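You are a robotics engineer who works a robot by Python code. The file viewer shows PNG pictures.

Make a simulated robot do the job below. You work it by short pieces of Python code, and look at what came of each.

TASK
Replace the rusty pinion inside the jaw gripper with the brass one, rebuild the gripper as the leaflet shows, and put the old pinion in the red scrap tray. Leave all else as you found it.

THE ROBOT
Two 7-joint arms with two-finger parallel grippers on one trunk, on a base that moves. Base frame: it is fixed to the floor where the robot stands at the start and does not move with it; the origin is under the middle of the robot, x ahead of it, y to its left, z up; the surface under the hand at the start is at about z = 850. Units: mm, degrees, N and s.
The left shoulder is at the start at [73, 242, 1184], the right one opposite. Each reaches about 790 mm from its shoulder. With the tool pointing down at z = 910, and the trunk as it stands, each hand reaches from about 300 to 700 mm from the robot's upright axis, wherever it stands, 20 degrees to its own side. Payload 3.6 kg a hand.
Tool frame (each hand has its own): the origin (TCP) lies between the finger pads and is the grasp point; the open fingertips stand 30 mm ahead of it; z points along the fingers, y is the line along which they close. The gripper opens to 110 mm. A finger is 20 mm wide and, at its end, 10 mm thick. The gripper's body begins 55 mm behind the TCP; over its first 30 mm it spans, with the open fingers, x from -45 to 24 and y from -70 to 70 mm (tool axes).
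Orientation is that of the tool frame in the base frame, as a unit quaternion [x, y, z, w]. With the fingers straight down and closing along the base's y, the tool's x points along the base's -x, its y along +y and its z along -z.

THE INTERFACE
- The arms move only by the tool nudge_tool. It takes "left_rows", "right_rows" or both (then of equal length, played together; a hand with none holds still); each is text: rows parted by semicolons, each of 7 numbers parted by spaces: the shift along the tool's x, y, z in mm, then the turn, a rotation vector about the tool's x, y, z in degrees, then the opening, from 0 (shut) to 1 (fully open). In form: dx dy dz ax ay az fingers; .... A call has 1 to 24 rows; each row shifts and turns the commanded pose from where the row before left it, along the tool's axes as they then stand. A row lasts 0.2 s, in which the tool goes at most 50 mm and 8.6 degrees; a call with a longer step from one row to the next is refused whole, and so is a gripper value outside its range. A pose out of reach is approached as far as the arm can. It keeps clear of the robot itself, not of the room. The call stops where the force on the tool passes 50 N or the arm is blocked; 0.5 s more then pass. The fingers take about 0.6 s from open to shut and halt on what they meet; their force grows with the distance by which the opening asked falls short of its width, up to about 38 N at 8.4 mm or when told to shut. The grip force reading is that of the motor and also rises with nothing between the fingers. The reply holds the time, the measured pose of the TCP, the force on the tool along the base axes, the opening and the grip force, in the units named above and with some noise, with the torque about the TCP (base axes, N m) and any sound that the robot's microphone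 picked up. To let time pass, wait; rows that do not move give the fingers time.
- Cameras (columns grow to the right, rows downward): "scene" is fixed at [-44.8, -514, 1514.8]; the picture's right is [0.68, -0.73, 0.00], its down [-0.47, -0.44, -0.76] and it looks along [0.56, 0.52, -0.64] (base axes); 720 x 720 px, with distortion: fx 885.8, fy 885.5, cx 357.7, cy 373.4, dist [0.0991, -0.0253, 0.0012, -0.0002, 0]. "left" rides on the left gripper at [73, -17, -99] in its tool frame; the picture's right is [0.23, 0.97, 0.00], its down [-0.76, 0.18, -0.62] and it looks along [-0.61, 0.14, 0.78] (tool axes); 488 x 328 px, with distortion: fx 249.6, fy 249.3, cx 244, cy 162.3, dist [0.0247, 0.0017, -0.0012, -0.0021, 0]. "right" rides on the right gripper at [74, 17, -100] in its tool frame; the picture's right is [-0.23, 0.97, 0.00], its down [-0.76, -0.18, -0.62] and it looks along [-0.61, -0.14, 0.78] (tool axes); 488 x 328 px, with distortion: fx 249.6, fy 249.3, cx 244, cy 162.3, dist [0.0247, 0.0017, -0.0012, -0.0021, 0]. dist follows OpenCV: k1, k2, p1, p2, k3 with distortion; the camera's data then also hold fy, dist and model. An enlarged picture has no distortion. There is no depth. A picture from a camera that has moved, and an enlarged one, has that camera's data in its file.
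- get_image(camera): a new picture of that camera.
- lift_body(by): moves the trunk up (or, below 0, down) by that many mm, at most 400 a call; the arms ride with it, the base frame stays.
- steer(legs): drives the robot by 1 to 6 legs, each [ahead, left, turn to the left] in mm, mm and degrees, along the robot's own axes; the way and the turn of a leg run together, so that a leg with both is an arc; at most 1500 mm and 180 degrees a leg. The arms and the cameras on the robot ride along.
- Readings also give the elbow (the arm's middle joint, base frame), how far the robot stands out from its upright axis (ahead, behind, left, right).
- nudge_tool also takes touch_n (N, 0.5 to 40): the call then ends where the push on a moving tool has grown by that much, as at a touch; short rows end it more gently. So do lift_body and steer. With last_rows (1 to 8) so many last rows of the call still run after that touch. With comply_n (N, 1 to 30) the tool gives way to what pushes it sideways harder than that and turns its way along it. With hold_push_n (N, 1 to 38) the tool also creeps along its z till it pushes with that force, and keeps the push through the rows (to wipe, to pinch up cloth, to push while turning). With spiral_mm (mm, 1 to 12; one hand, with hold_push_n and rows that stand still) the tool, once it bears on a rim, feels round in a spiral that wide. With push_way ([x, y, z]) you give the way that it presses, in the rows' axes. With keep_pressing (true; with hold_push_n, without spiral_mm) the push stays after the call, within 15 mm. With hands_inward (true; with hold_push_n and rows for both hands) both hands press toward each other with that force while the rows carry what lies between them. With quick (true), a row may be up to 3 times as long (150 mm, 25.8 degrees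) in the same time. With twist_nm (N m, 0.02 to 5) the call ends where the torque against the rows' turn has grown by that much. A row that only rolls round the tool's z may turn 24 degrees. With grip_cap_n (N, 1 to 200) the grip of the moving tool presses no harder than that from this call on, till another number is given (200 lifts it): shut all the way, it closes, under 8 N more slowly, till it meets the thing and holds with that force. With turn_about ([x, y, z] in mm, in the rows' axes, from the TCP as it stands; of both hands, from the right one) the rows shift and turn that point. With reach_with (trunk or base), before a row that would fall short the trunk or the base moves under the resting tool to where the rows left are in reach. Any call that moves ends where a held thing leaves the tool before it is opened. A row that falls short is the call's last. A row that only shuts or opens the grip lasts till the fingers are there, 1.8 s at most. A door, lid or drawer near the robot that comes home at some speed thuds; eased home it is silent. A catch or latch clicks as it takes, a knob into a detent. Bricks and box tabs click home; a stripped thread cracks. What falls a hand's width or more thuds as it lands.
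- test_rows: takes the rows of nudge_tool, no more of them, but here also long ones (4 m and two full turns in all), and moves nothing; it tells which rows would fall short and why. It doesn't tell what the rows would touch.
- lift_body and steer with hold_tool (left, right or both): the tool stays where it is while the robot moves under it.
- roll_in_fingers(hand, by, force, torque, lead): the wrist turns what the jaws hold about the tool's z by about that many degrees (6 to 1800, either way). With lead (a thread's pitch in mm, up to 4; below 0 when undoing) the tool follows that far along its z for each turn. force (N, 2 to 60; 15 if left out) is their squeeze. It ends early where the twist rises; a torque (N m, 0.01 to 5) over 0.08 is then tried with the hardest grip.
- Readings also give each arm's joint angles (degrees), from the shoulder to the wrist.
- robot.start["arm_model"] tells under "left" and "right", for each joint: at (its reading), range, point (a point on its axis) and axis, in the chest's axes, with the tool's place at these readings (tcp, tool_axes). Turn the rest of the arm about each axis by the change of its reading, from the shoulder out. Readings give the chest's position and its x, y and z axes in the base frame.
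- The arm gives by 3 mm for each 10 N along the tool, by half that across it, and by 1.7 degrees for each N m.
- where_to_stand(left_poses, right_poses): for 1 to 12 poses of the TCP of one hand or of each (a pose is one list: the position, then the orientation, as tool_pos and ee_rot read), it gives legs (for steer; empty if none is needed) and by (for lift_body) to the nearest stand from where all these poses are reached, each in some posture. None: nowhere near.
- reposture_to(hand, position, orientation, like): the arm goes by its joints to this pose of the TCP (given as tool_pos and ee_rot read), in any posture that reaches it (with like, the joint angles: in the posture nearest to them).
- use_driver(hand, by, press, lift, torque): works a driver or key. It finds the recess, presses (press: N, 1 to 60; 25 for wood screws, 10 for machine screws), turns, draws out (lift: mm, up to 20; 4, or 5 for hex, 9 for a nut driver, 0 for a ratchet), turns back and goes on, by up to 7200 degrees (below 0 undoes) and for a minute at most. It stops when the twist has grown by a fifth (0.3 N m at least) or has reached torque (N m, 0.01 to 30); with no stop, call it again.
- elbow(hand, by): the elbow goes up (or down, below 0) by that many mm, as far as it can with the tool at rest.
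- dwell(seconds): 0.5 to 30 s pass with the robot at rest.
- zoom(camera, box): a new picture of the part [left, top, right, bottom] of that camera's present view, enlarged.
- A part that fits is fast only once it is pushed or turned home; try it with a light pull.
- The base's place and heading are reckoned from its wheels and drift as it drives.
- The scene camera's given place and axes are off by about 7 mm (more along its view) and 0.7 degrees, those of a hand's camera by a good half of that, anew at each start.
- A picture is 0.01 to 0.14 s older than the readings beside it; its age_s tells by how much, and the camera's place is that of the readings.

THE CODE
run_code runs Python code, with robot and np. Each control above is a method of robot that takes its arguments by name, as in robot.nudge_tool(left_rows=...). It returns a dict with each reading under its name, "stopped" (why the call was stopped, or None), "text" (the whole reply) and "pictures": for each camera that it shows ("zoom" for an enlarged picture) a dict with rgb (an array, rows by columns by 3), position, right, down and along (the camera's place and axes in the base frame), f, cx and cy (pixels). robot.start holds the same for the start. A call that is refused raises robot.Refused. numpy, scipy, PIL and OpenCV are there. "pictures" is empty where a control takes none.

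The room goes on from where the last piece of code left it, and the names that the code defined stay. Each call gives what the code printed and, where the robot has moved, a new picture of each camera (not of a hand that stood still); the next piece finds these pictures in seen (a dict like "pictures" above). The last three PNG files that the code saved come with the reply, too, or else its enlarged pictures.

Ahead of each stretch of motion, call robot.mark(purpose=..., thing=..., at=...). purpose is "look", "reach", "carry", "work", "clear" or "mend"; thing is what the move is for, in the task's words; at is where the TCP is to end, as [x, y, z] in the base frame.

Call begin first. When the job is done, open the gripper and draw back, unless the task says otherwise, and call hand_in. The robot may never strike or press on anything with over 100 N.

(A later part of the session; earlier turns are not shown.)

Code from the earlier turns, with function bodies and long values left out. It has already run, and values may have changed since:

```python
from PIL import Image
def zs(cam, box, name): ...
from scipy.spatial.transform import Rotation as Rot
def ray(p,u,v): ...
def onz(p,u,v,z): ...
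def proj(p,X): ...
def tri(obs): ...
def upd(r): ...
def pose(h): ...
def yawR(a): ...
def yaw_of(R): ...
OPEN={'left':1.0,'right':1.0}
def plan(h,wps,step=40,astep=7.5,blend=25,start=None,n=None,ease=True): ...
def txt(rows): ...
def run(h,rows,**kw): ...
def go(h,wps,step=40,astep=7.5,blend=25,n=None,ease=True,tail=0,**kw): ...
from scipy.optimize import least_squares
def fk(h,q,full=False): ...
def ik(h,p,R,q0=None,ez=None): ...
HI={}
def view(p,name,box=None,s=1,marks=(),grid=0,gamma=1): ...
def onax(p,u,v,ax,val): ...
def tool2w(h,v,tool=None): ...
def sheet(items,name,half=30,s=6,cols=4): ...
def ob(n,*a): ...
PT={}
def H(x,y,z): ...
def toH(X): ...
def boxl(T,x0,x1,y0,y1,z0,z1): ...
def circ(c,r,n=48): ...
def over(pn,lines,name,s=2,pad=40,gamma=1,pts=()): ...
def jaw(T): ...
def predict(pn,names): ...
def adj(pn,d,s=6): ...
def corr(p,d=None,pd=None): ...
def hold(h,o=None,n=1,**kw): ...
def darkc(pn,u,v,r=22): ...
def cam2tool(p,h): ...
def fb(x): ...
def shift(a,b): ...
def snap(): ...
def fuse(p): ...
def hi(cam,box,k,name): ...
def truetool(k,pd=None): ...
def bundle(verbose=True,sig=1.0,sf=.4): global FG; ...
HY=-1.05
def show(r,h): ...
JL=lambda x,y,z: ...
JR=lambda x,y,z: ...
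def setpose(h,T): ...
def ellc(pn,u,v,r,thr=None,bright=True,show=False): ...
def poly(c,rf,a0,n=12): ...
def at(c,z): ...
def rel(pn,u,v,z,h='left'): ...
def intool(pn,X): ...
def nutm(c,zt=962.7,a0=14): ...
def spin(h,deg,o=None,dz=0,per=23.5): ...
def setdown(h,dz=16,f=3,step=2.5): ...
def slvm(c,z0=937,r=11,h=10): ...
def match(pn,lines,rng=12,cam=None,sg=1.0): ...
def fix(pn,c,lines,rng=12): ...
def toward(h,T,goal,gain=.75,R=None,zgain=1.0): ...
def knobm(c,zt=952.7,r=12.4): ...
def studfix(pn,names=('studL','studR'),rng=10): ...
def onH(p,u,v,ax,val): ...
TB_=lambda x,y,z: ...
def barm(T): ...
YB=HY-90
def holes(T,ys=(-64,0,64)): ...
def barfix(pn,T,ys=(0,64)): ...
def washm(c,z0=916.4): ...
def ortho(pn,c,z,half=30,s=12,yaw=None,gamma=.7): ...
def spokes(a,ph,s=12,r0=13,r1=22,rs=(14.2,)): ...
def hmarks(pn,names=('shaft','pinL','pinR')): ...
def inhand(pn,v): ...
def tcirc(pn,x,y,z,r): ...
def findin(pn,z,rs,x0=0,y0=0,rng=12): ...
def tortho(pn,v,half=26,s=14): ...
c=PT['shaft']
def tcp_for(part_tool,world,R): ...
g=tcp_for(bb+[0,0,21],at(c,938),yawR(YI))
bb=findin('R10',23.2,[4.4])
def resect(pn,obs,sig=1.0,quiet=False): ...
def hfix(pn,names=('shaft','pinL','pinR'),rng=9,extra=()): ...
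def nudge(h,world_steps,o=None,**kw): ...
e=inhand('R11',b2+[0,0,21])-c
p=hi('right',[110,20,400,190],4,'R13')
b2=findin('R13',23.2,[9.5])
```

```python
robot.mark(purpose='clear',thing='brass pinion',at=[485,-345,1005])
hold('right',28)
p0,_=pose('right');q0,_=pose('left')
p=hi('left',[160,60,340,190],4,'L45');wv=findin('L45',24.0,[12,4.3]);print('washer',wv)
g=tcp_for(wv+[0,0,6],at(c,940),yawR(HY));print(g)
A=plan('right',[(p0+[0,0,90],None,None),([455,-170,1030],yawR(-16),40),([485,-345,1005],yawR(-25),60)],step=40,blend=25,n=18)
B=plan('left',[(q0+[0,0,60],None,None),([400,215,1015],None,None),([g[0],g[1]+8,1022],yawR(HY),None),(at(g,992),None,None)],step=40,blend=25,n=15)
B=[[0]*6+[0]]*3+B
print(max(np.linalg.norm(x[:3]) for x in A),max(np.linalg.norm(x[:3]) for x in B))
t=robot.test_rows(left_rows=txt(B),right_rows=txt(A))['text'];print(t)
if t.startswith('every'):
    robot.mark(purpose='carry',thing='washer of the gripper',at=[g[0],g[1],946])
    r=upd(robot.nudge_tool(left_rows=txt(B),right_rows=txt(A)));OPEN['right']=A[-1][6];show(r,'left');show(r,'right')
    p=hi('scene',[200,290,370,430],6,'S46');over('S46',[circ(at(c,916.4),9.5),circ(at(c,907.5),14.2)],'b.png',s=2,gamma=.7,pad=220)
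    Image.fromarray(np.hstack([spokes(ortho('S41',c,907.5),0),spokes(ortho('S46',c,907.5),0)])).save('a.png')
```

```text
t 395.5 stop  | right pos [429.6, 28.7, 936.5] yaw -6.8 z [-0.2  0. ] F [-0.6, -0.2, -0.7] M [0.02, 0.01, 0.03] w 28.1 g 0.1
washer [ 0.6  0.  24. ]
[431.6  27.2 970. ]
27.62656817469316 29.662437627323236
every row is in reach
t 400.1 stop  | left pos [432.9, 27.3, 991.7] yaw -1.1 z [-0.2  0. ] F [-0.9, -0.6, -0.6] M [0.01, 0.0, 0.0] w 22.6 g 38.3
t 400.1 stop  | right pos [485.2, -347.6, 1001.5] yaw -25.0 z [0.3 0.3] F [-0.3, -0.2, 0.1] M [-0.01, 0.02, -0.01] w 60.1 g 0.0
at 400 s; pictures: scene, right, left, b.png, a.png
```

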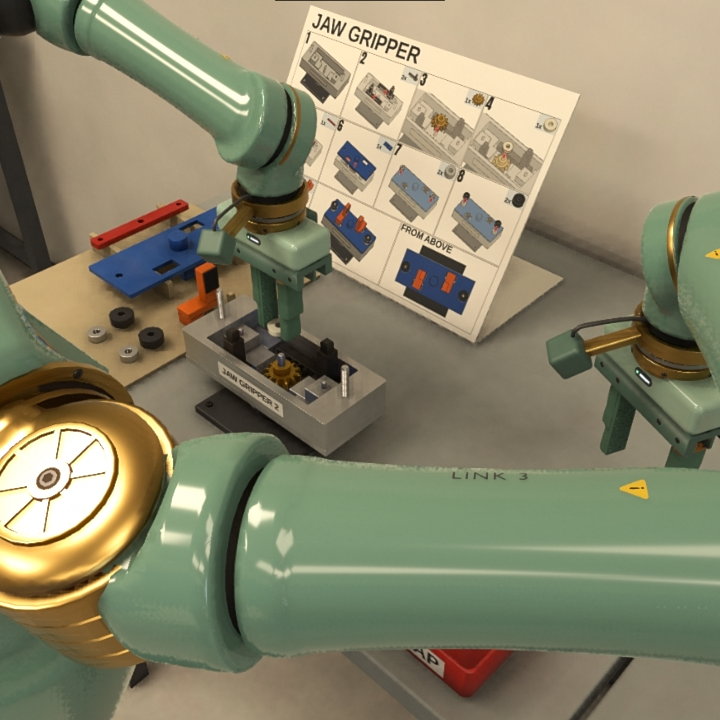

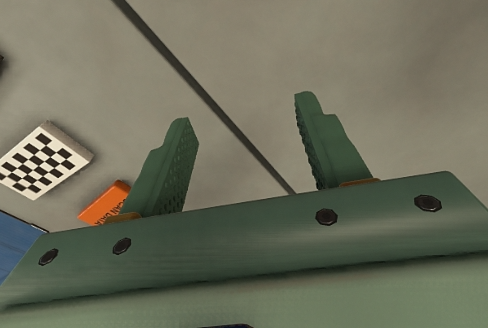

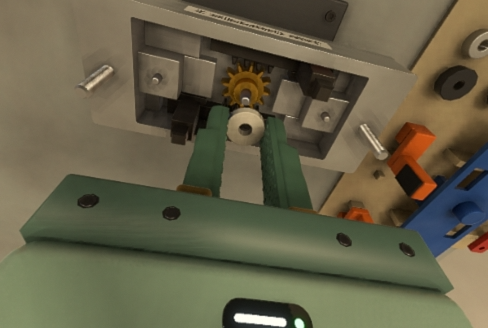

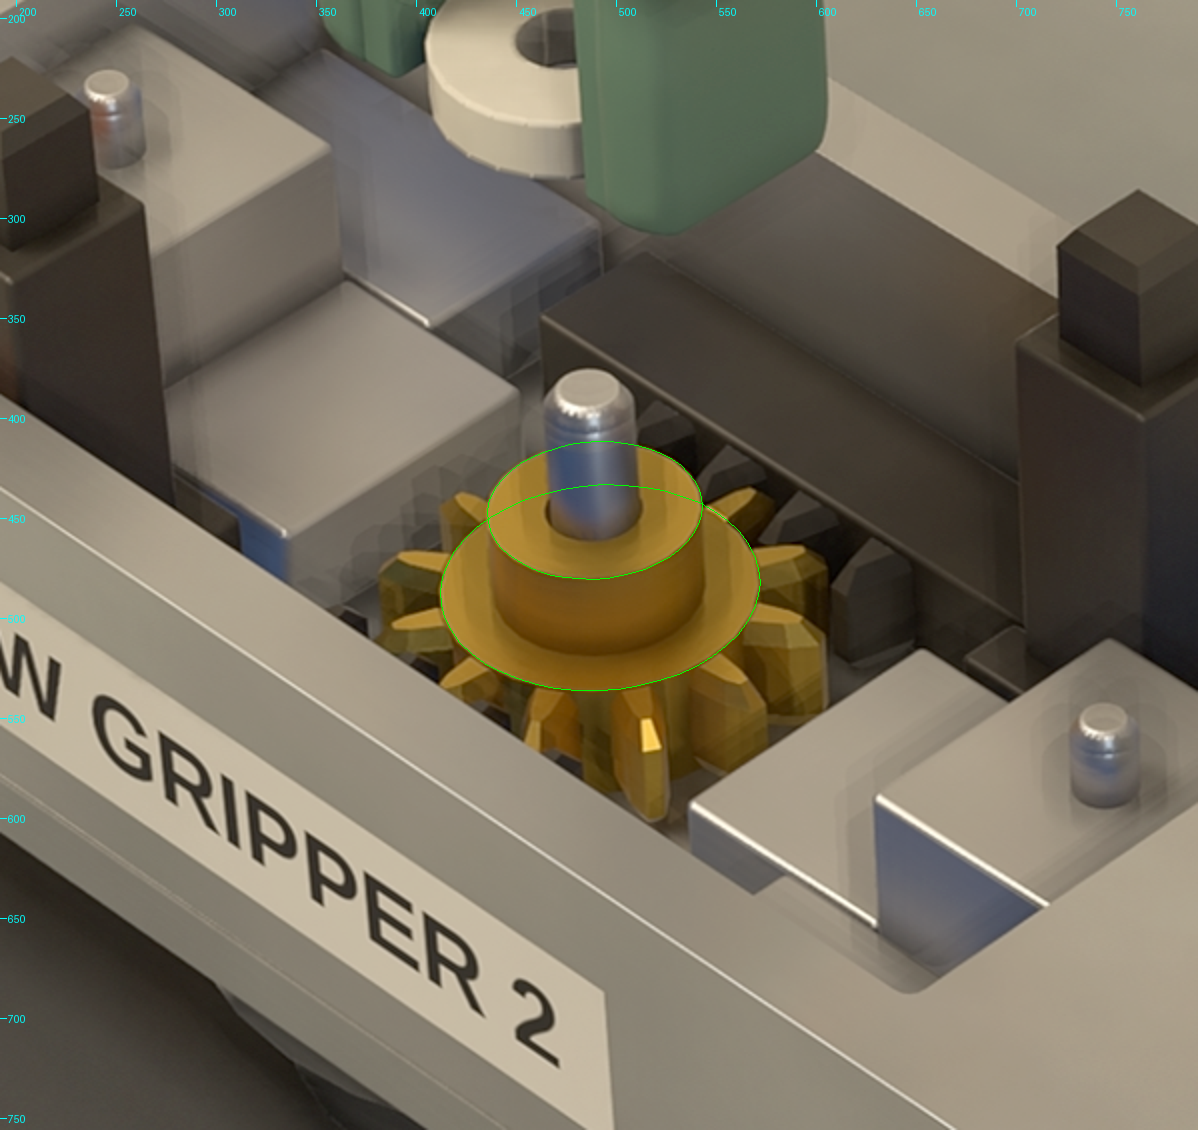

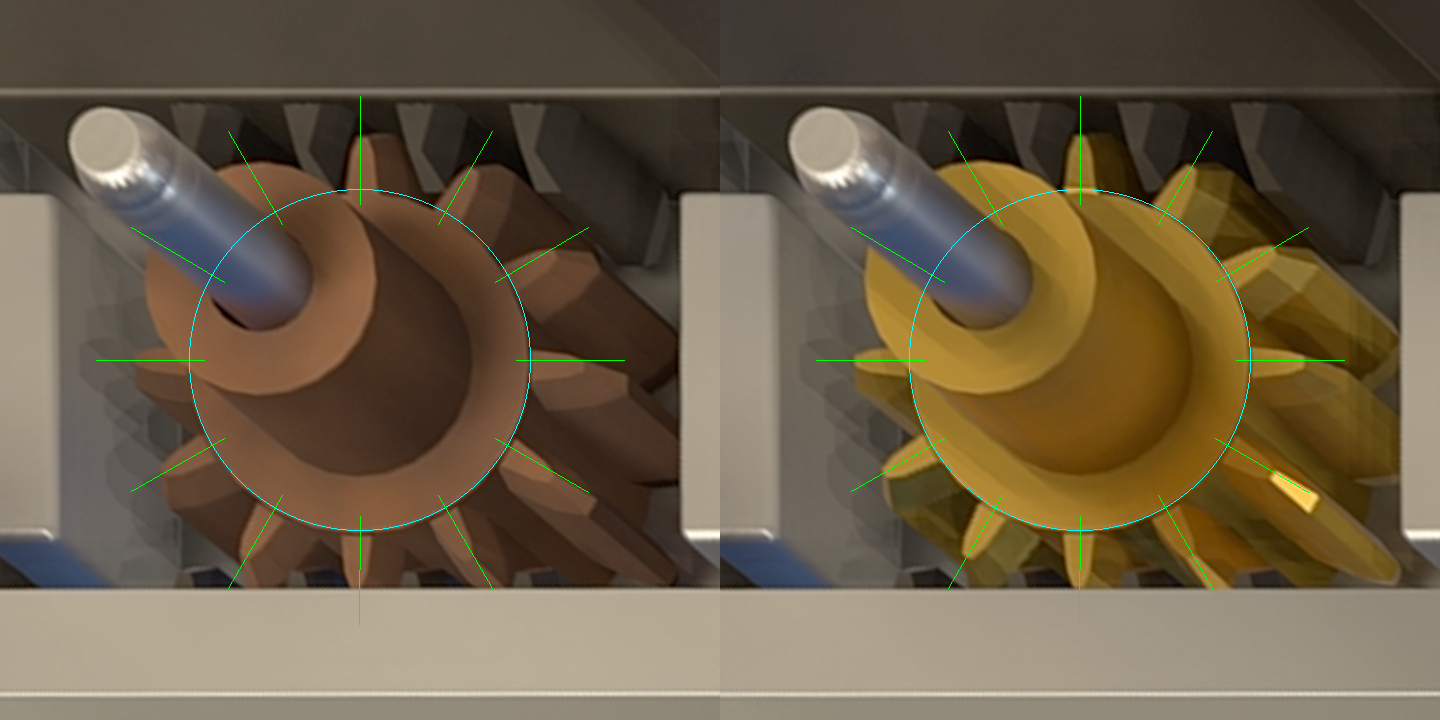

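```python
p=hi('left',[60,20,440,200],4,'L46');T=hfix('L46',('pinL','pinR','studL','studR'));wv=findin('L46',24.0,[12,4.3])
W=inhand('L46',wv);ds=match('S46',[circ(W,12)[12:40],circ(W,4.3)[6:30]],8);X,res=tri([(corr('S46'),*(proj(corr('S46'),W)+ds)),(corr('L46'),*proj(corr('L46'),W))]);print(wv,ds,intool('L46',X),res)
g=tcp_for(wv+[0,0,6],at(c,934),yawR(HY))
toward('left',T,g,gain=.7);setpose('left',(pose('left')[0],T[1]))
r=go('left',[(at(g,g[2]+10),yawR(HY),None),(g,None,None)],step=6,touch_n=4,tail=1)
p=hi('left',[110,40,380,190],4,'L47');T=hfix('L47',('pinL','pinR'));wv=findin('L47',24.0,[12,4.3]);e=inhand('L47',wv+[0,0,6])-c;print(wv,'offset',e)
over('L47',hmarks('L47')+[tcirc('L47',*wv,12),tcirc('L47',*wv,4.3)],'a.png',s=1.4,gamma=.7,pad=70)
```

```text
resect [-0.01, -0.52, -0.45, 0.04, 0.01, -0.09] res [ 0.5  0.  -0.3  0.2  0.1 -1.  -0.2  0.2] tool [432.4  27.6 992.3] yaw -1.06
[ 0.6  0.  24. ] [-0.5  0.8] [ 0.7  0.  24.1] [0.1 0.1]
t 401.8 stop  | left pos [430.1, 28.1, 962.5] yaw -1.0 z [ 0.8 -0.2] F [0.8, 0.3, 0.7] M [0.02, -0.01, 0.0] w 22.6 g 38.5
resect [-0.5, 0.68, -0.4, -0.04, -0.03, -0.03] res [ 0.4 -0.  -0.7  0.5] tool [431.5  27.4 964. ] yaw -1.05
[ 0.6 -0.  24. ] offset [0.2 0.1 3.8]
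at 402 s; pictures: scene, left, a.png
```

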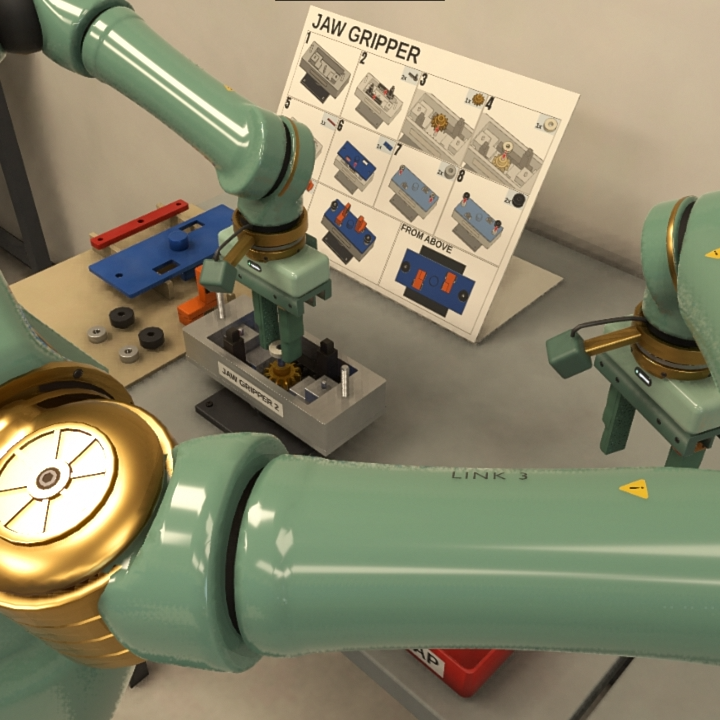

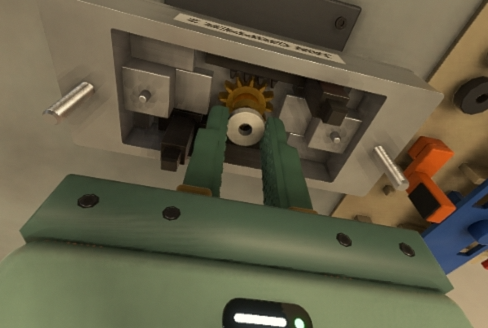

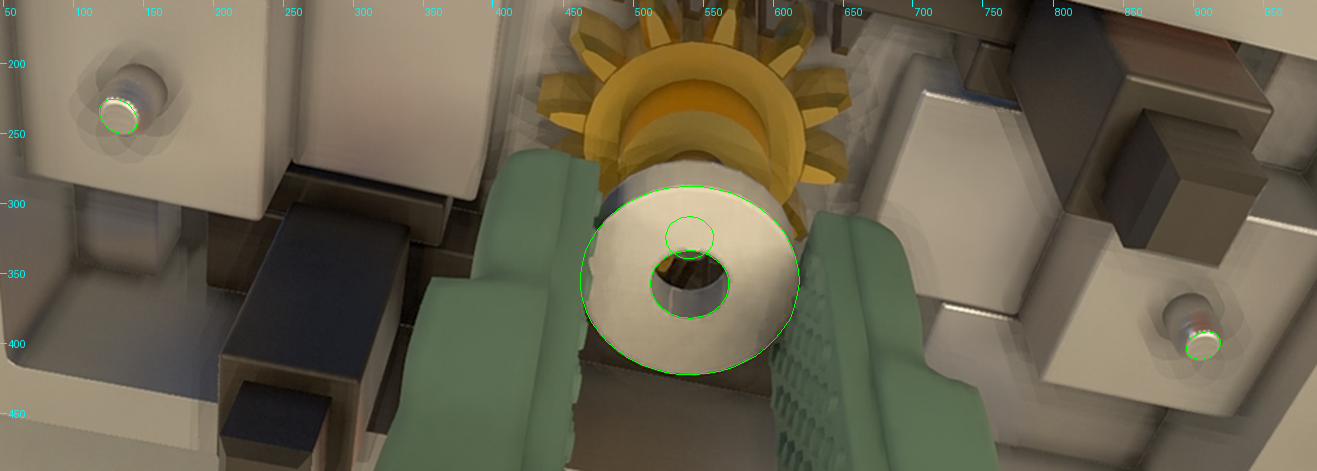

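```python
r=nudge('left',[([-.1,-.1,-7.5],5),([0,0,-12.5],6)],touch_n=7)
p=hi('left',[110,40,380,190],4,'L48');T=hfix('L48',('pinL','pinR'));wv=findin('L48',24.0,[12]);e=inhand('L48',wv+[0,0,6]);print(wv,'bottom',e,e-c)
over('L48',hmarks('L48')+[tcirc('L48',*wv,12)],'a.png',s=1.4,gamma=.7,pad=70)
```

```text
t 404.9 stop stopped in row 11 (left hand): the force on the tool changed by as much as  | left pos [431.4, 28.7, 945.0] yaw -1.0 z [ 0.6 -0.2] F [-2.4, -0.1, 2.2] M [0.04, 0.09, -0.01] w 22.6 g 37.8
resect [-0.32, 0.61, -0.72, -0.03, -0.02, -0.01] res [ 0.6  0.2 -0.7  0.2] tool [431.7  27.5 946.2] yaw -1.07
[ 0.6 -0.  24. ] bottom [431.4  27.5 916.2] [  0.4   0.3 -13.9]
at 405 s; pictures: scene, left, a.png
```

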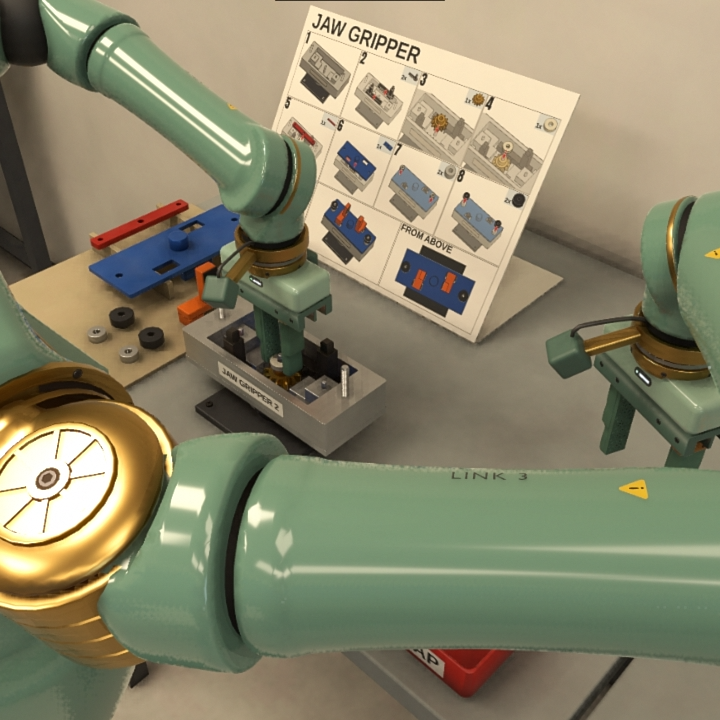

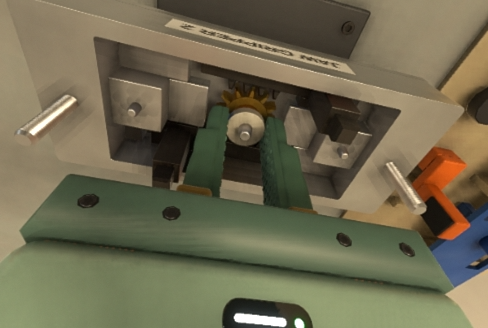

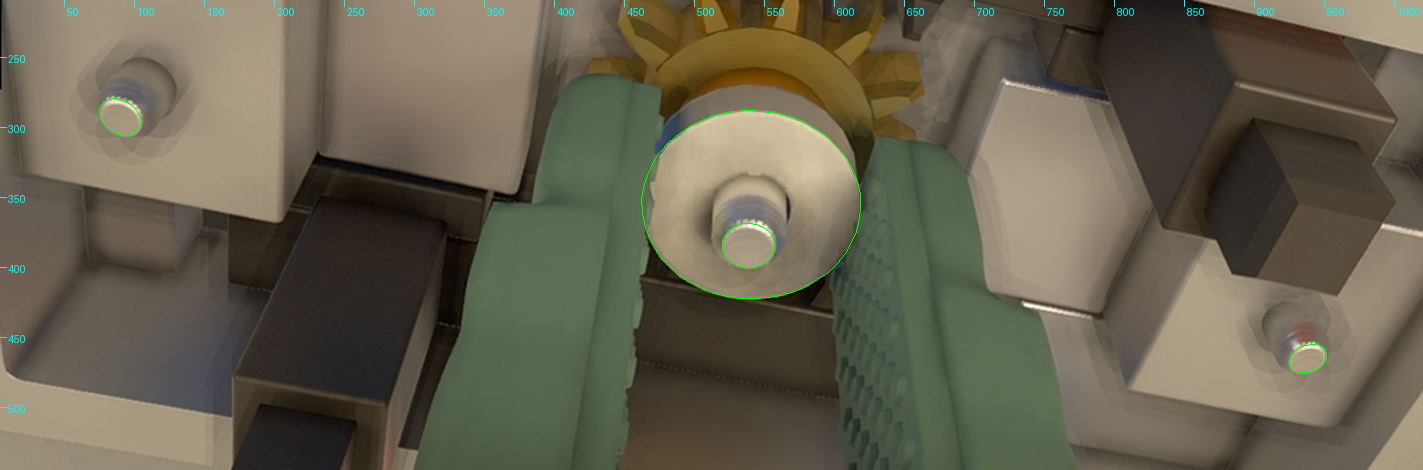

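```python
p=hi('scene',[80,185,280,305],6,'S49')
def frame(c,yaw): 
    Rz=Rot.from_euler('z',yaw,degrees=True);c=np.array(c,float)
    return lambda x,y,z:c+Rz.apply([x,y,z])
def fitpose(pn,model,c,yaw,feat,rng=14):
    """planar pose of a part from separately matched features; model(T)->dict name:(point,lines)"""
    c=np.array(c,float)
    for g_ in(rng,3):
        C=corr(pn);M=model(frame(c,yaw));obs={k:proj(C,M[k][0])+match(pn,M[k][1],g_) for k in feat}
        s=least_squares(lambda x:np.ravel([proj(C,model(frame(np.r_[x[:2],c[2]],x[2]))[k][0])-obs[k] for k in feat]),np.r_[c[:2],yaw]);c[:2]=s.x[:2];yaw=s.x[2]
    print('fit',pn,c,round(yaw,2),s.fun);return c,yaw
def barmodel(T): return {y:(T(0,y,0),[l]) for y,l in holes(T).items()}
bc,by=fitpose('S49',barmodel,[534,411,889.2],HY+90,(-64,64,0))
over('S49',barm(frame(bc,by)),'b.png',s=1.8,gamma=.8)
robot.mark(purpose='clear',thing='washer of the gripper',at=list(pose('left')[0]+[0,0,60]))
hold('left',33);p0,_=pose('left')
robot.mark(purpose='reach',thing='red bar of the gripper',at=[bc[0],bc[1],912.5])
r=go('left',[(p0+[0,0,76],None,None),([480,220,1018],None,None),([bc[0],bc[1]-8,975],yawR(by-90),32),([bc[0],bc[1],936],None,None)],step=40,blend=28,tail=2)
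p=hi('left',[160,0,330,200],4,'L50');bc2,by2=fitpose('L50',barmodel,bc,by,(-64,0,64))
C=corr('L50');view('L50','a.png',s=1.2,gamma=.7,grid=50,marks=[[proj(C,X) for X in l] for l in barm(frame(bc2,by2))])
```

```text
fit S49 [535.1 411.4 889.2] 88.91 [-0.2  0.5  0.2 -0.3 -0.  -0.1]
t 405.6 stop  | left pos [432.8, 27.5, 945.6] yaw -1.0 z [ 0.6 -0.2] F [-0.3, 0.3, 0.3] M [0.04, 0.0, 0.0] w 32.9 g 0.1
t 408.9 stop  | left pos [533.0, 414.1, 935.0] yaw -1.0 z [-0.4  0. ] F [-0.7, 1.1, -0.1] M [0.02, 0.02, 0.04] w 32.9 g 0.0
fit L50 [534.5 411.2 889.2] 89.02 [-0.2  1.  -0.2  1.3  0.3 -1.2]
at 409 s; pictures: scene, left, b.png, a.png
```

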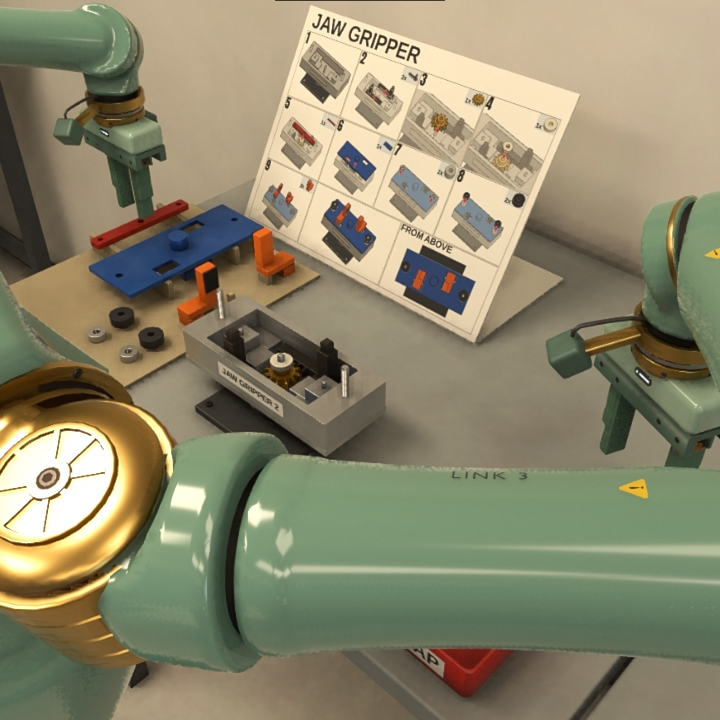

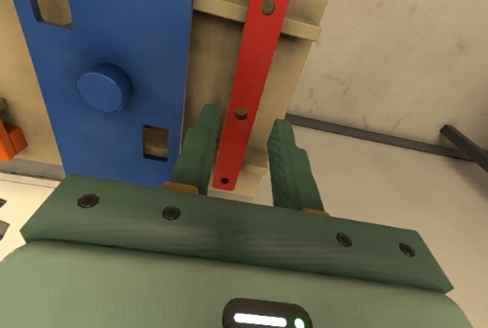

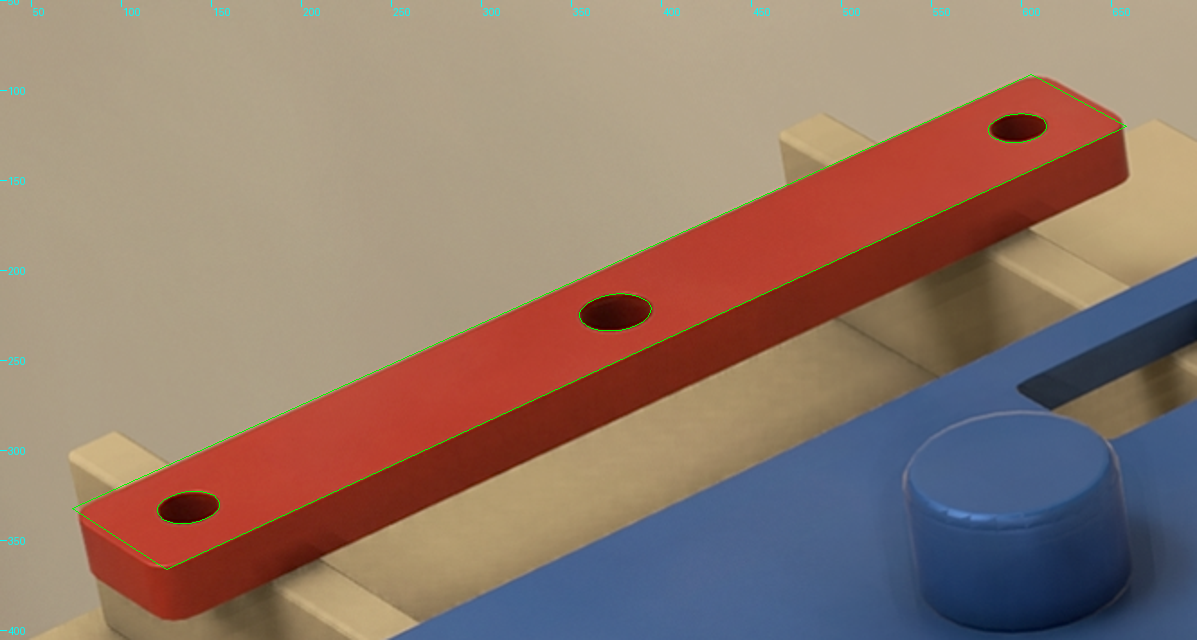

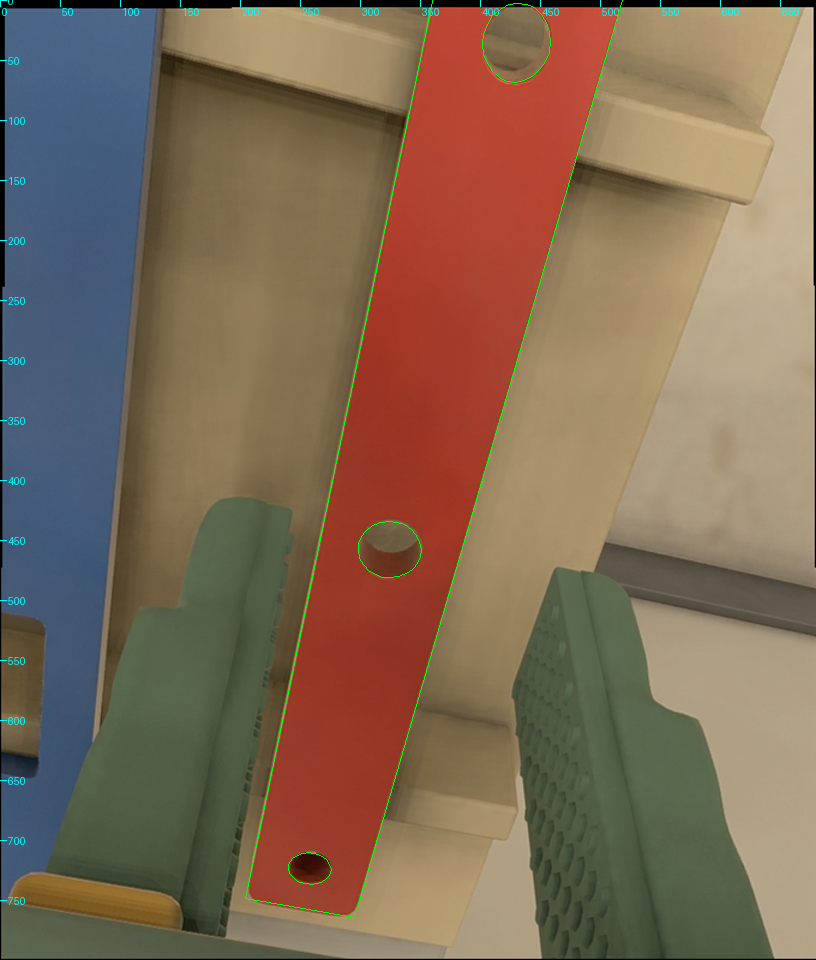

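```python
def coarse(h,T,goal,gain=.7):
    p=T[0].copy();g=np.array(goal,float);p[:2]=g[:2]+gain*(p[:2]-g[:2]);setpose(h,(p,T[1]))
Yg=by2-90
coarse('left',truetool('L50'),bc2)
r=go('left',[(at(bc2,925),yawR(Yg),None),(at(bc2,913),None,29)],step=6,touch_n=6,tail=1)
p=hi('left',[160,0,330,200],4,'L51');T=barfix('L51',frame(bc2,by2),ys=(0,64));d=intool('L51',bc2);print(d)
if not r['stopped'] and abs(d[0])<4 and abs(d[1])<3.5:
    toward('left',T,bc2,gain=.9,R=yawR(Yg))
    r=run('left',plan('left',[(at(bc2,912.9),yawR(Yg),25)],n=1)+[[0]*6+[25/110]]+[[0]*6+[0]]*2)
    p=hi('left',[160,0,330,200],4,'L52')
    Image.fromarray(np.hstack([HI['L36']['rgb'],HI['L52']['rgb']])).save('a.png')
```

```text
t 411.0 stop  | left pos [535.1, 409.1, 914.9] yaw -1.0 z [ 0.4 -0.2] F [1.2, 0.5, 0.2] M [0.0, 0.04, 0.0] w 28.8 g 0.1
resect [1.15, 0.02, 1.08, -0.0, 0.07, 0.01] res [ 1.2 -1.6 -0.3  1.2] tool [535.6 410.8 913.9] yaw -1.04
[ 1.2  0.3 24.7]
t 412.0 stop  | left pos [535.2, 410.8, 914.1] yaw -1.0 z [ 0.2 -0.2] F [-0.4, -0.1, 1.5] M [0.0, -0.08, -0.03] w 19.2 g 38.1
at 412 s; pictures: scene, left, a.png
```

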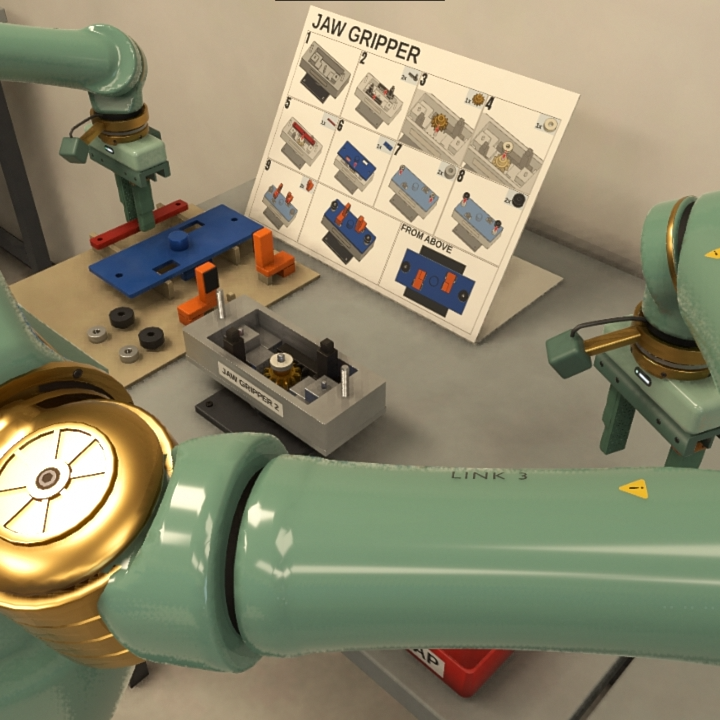

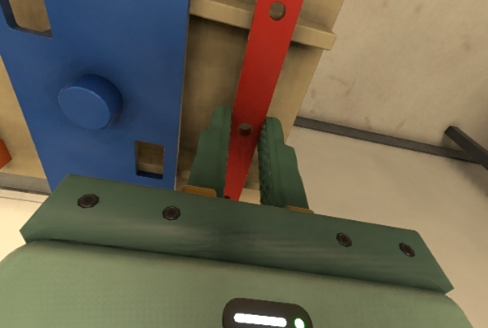

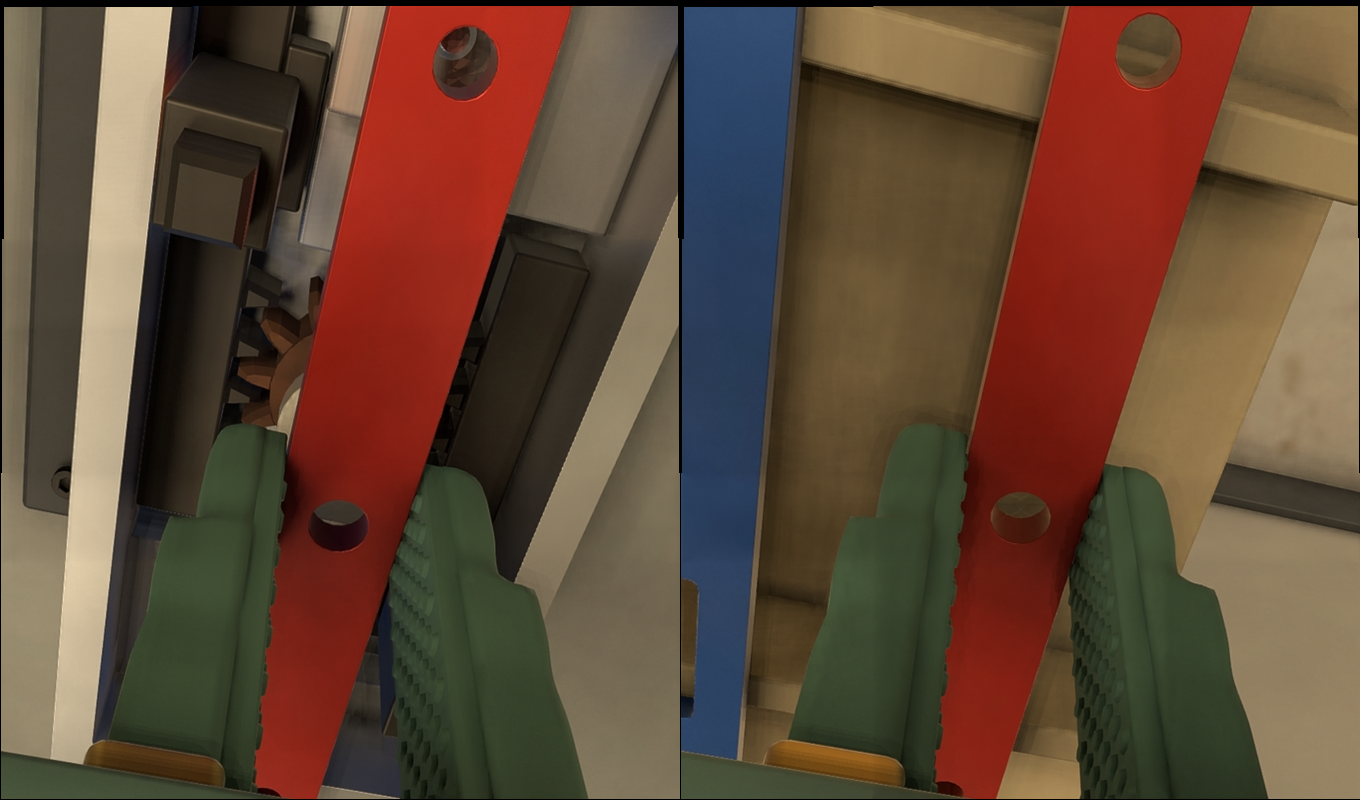

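```python
bv=np.array([0.3,-0.1,24.2]);c=PT['shaft']
g=tcp_for(bv+[0,0,8],at(c,934.5),yawR(YB));print(g)
robot.mark(purpose='carry',thing='red bar of the gripper',at=[g[0],g[1],954.8])
p0,_=pose('left')
r=go('left',[(p0+[0,0,45],None,None),([490,250,1018],yawR(-40),None),([g[0]+1,g[1]+10,1024],yawR(YB),None),(at(g,995),None,None)],step=36,blend=25)
coarse('left',pose('left'),g,.6)
r=go('left',[(at(g,g[2]+12),yawR(YB),None),(g,None,None)],step=7,touch_n=4,tail=1)
p=hi('left',[130,0,360,200],4,'L53');view(p,'a.png',s=1.2,gamma=.7,grid=50)
p=hi('scene',[200,290,370,430],6,'S53')
T=truetool('L53');Bc=inhand('L53',bv);bc3,by3=fitpose('S53',barmodel,Bc,HY,(-64,64));print('bar vs shaft',bc3-c)
over('S53',barm(frame(bc3,by3))+hmarks('S53'),'b.png',s=1.8,gamma=.8)
```

```text
[431.   26.9 966.7]
t 415.7 stop  | left pos [431.7, 26.3, 993.3] yaw -91.1 z [-0.3  0.6] F [0.7, -0.4, -1.0] M [-0.02, 0.0, 0.03] w 19.2 g 38.1
t 417.2 stop  | left pos [429.9, 28.0, 967.3] yaw -91.1 z [ 0.3 -0. ] F [-0.3, -0.1, -0.3] M [-0.02, -0.03, 0.02] w 19.2 g 38.3
fit S53 [430.5  28.  942.5] -1.02 [-0.3 -0.5  0.3  0.6]
bar vs shaft [-0.4  0.8 12.3]
at 417 s; pictures: scene, left, a.png, b.png
```

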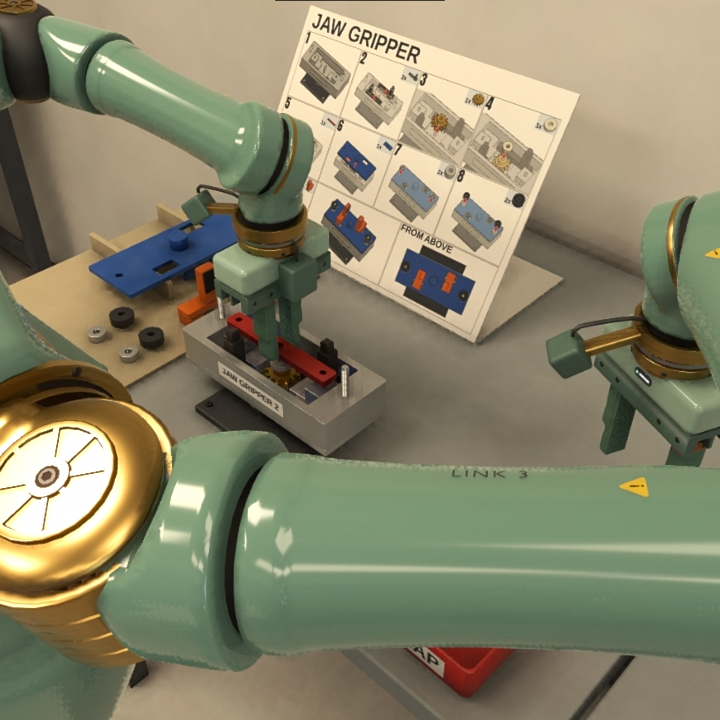

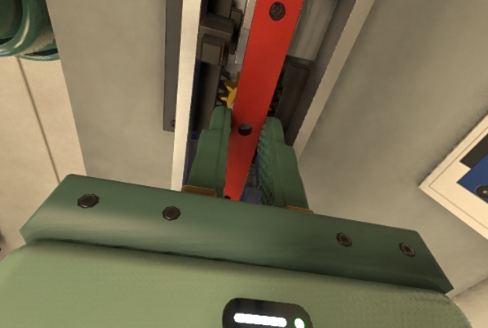

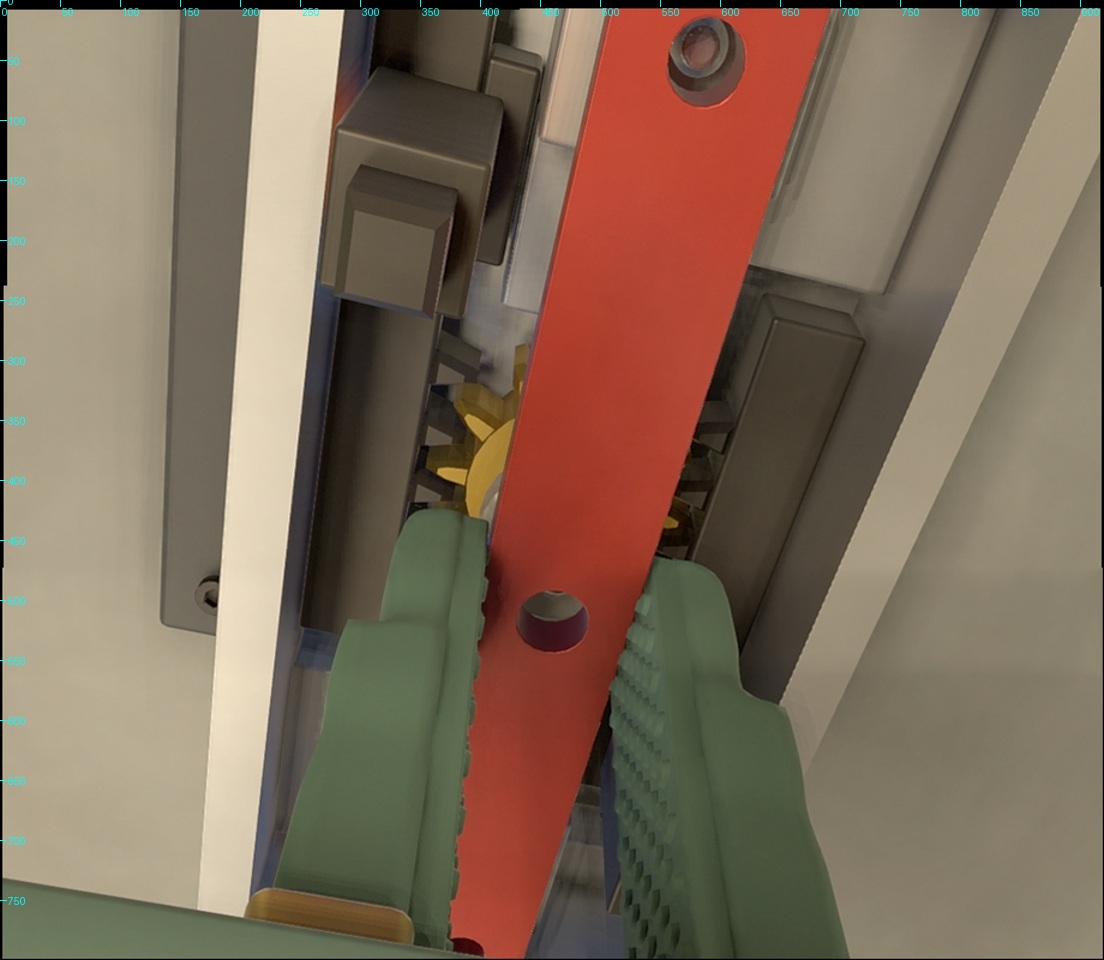

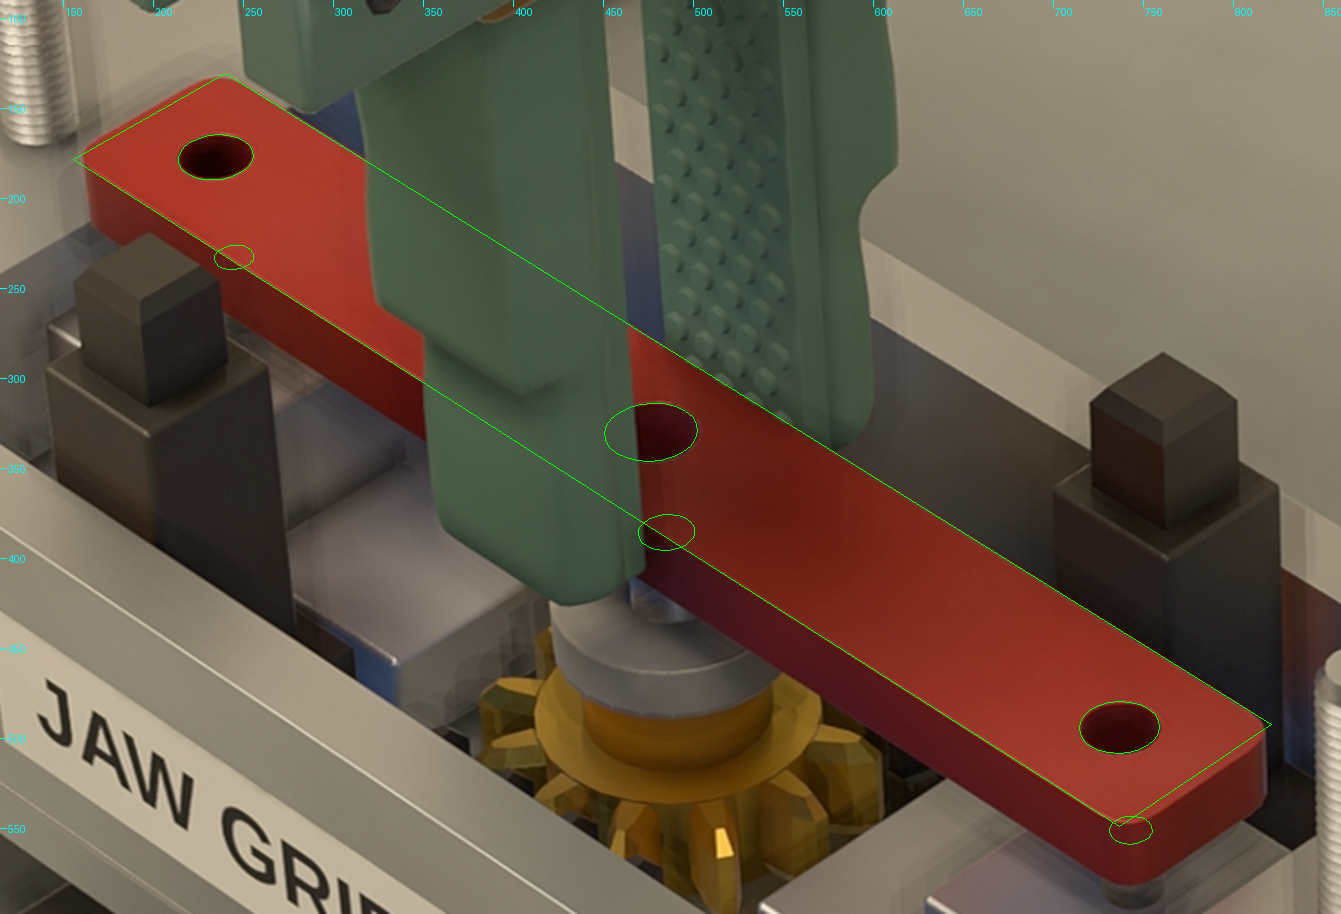

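```python
T=resect('L53',[('pinL',(584,39.5))],sig=.5);hn=findin('L53',24.2,[3.75],x0=64.3);hc=findin('L53',24.2,[4.5]);print(hn,hc)
e1=inhand('L53',hn)-PT['pinL'];e0=inhand('L53',hc)-c;print(e1,e0)
e=(e0+(bc3-c))/2;print(e)
if np.linalg.norm(e[:2])<2:
    robot.mark(purpose='work',thing='red bar of the gripper',at=[g[0],g[1],954.8])
    r=nudge('left',[([-e[0],-e[1],-1.5],1),([0,0,-5.5],4),([0,0,-8],5)],touch_n=7)
    p=hi('scene',[200,290,370,430],6,'S54');over('S54',barm(TB_)+hmarks('S54'),'b.png',s=1.8,gamma=.8)
```

```text
resect [-0.12, 0.13, 0.09, -0.01, -0.01, -0.0] res [-0.  0.] tool [429.9  27.1 966.7] yaw -91.14
[64.3 -0.  24.2] [ 0.4 -0.1 24.2]
[-0.8  0.3 12.5] [-1.   0.4 12.4]
[-0.7  0.6 12.4]
t 419.9 stop stopped in row 10 (left hand): the force on the tool changed by as much as  | left pos [430.3, 26.1, 954.8] yaw -91.1 z [0.1 0.1] F [-0.3, 1.0, -0.7] M [0.02, 0.02, 0.01] w 19.2 g 37.7
at 420 s; pictures: scene, left, b.png
```

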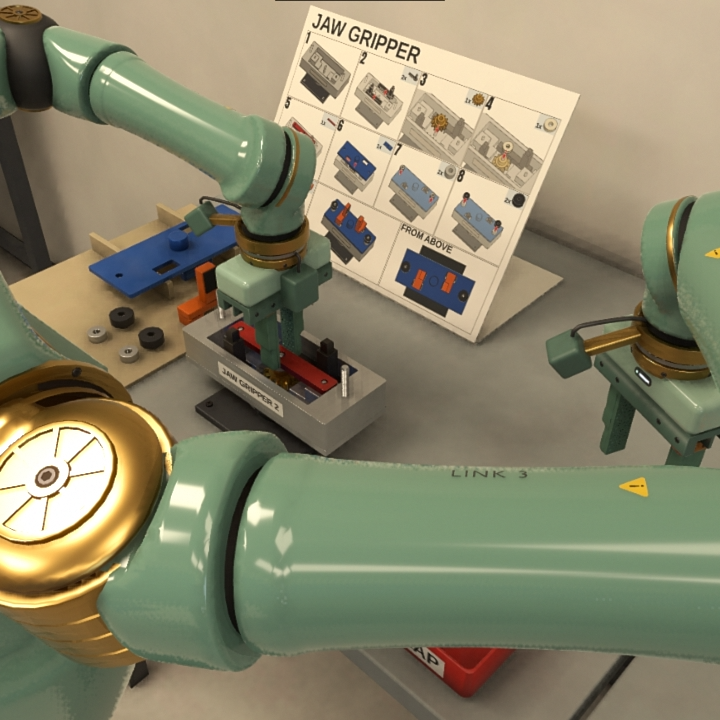

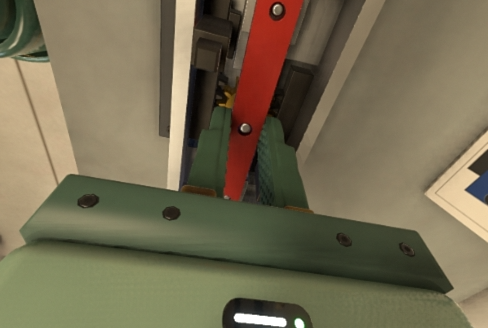

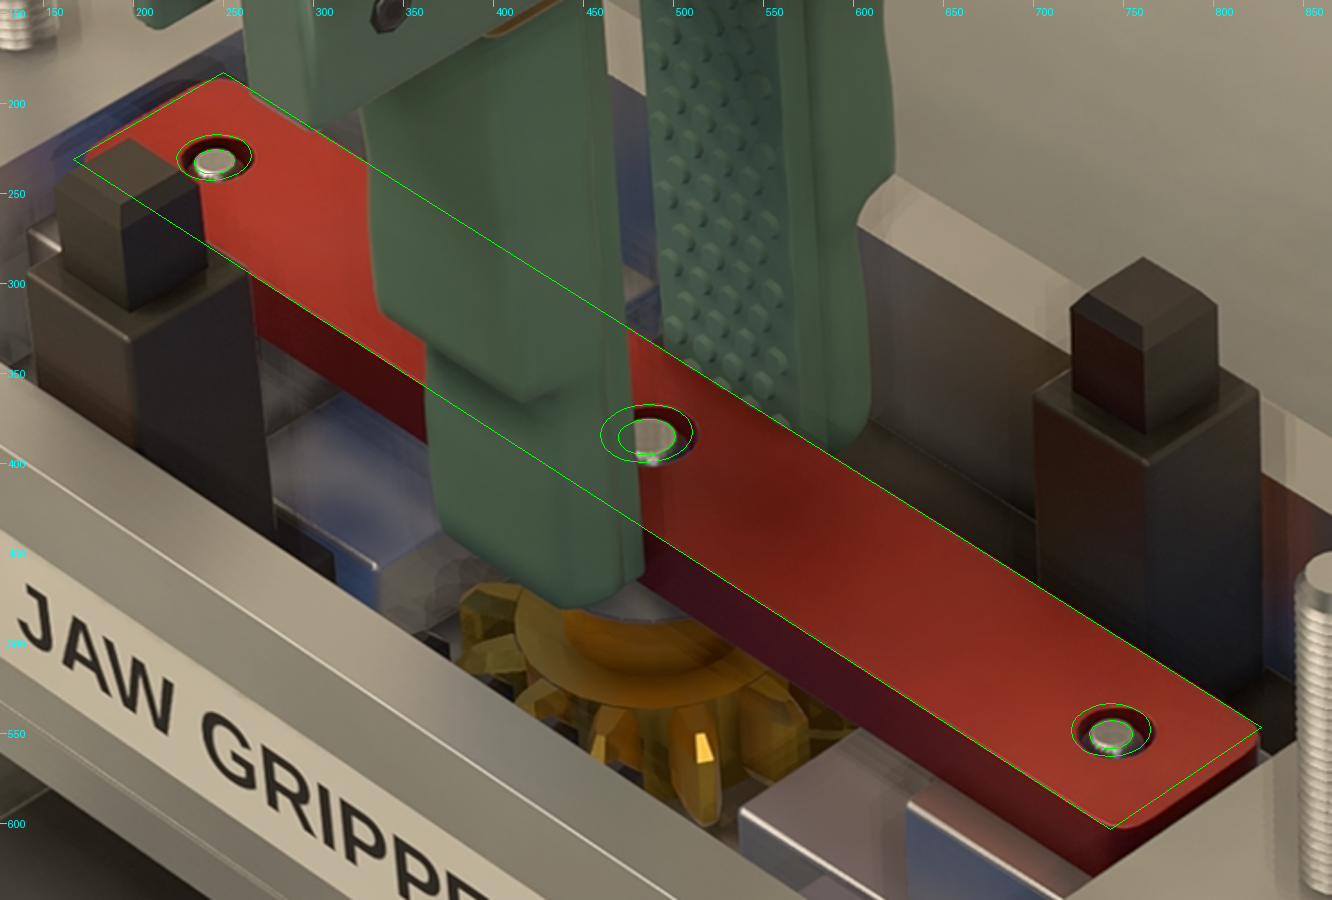

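```python
def ring(T,x,y,z,r): return [T(x+r*np.cos(t),y+r*np.sin(t),z) for t in np.linspace(0,2*np.pi,33)]
def covmodel(T): return {'R':(T(0,-94,0),[ring(T,0,-94,0,4.8)]),'L':(T(0,94,0),[ring(T,0,94,0,4.8)]),'K':(T(0,0,16),[ring(T,0,0,16,12.9)])}
def covm(T): return [l for k,(p_,ls) in covmodel(T).items() for l in ls]+boxl(T,-44,44,-110,110,0,0)[:1]
p=hi('scene',[80,190,280,310],6,'S55')
cc,cy_=fitpose('S55',covmodel,[532,326,887.2],HY-90,('R','L'));over('S55',covm(frame(cc,cy_)),'b.png',s=1.1,gamma=.8)
robot.mark(purpose='clear',thing='red bar of the gripper',at=list(pose('left')[0]+[0,0,60]))
run('left',[[0,0,.4,0,0,0,0],[0]*6+[30/110]]);p0,_=pose('left')
robot.mark(purpose='reach',thing='cover of the gripper',at=[cc[0],cc[1],920.5])
r=go('left',[(p0+[0,0,66],None,None),([480,190,1016],None,38),([cc[0],cc[1]-8,985],yawR(cy_),None),([cc[0],cc[1],944],None,None)],step=40,blend=28,tail=2)
p=hi('left',[30,20,440,200],4,'L56');cc2,cy2=fitpose('L56',covmodel,cc,cy_,('R','L'));C=corr('L56')
view('L56','a.png',s=.9,gamma=.7,grid=100,marks=[[proj(C,X) for X in l] for l in covm(frame(cc2,cy2))])
```

```text
fit S55 [531.5 325.1 887.2] -91.87 [-1.4  2.   1.5 -2.6]
t 420.8 stop  | left pos [430.4, 24.9, 953.9] yaw -91.1 z [0.1 0.1] F [0.5, 0.3, -0.6] M [-0.02, -0.02, 0.0] w 30.5 g 0.0
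t 423.7 stop  | left pos [529.4, 326.9, 941.2] yaw -91.8 z [-0.1 -0.1] F [-0.6, 0.4, 0.2] M [0.0, 0.02, 0.04] w 38.5 g 0.1
fit L56 [531.3 325.5 887.2] -91.16 [ 1.7 -0.2 -1.9 -1.2]
at 424 s; pictures: scene, left, b.png, a.png
```

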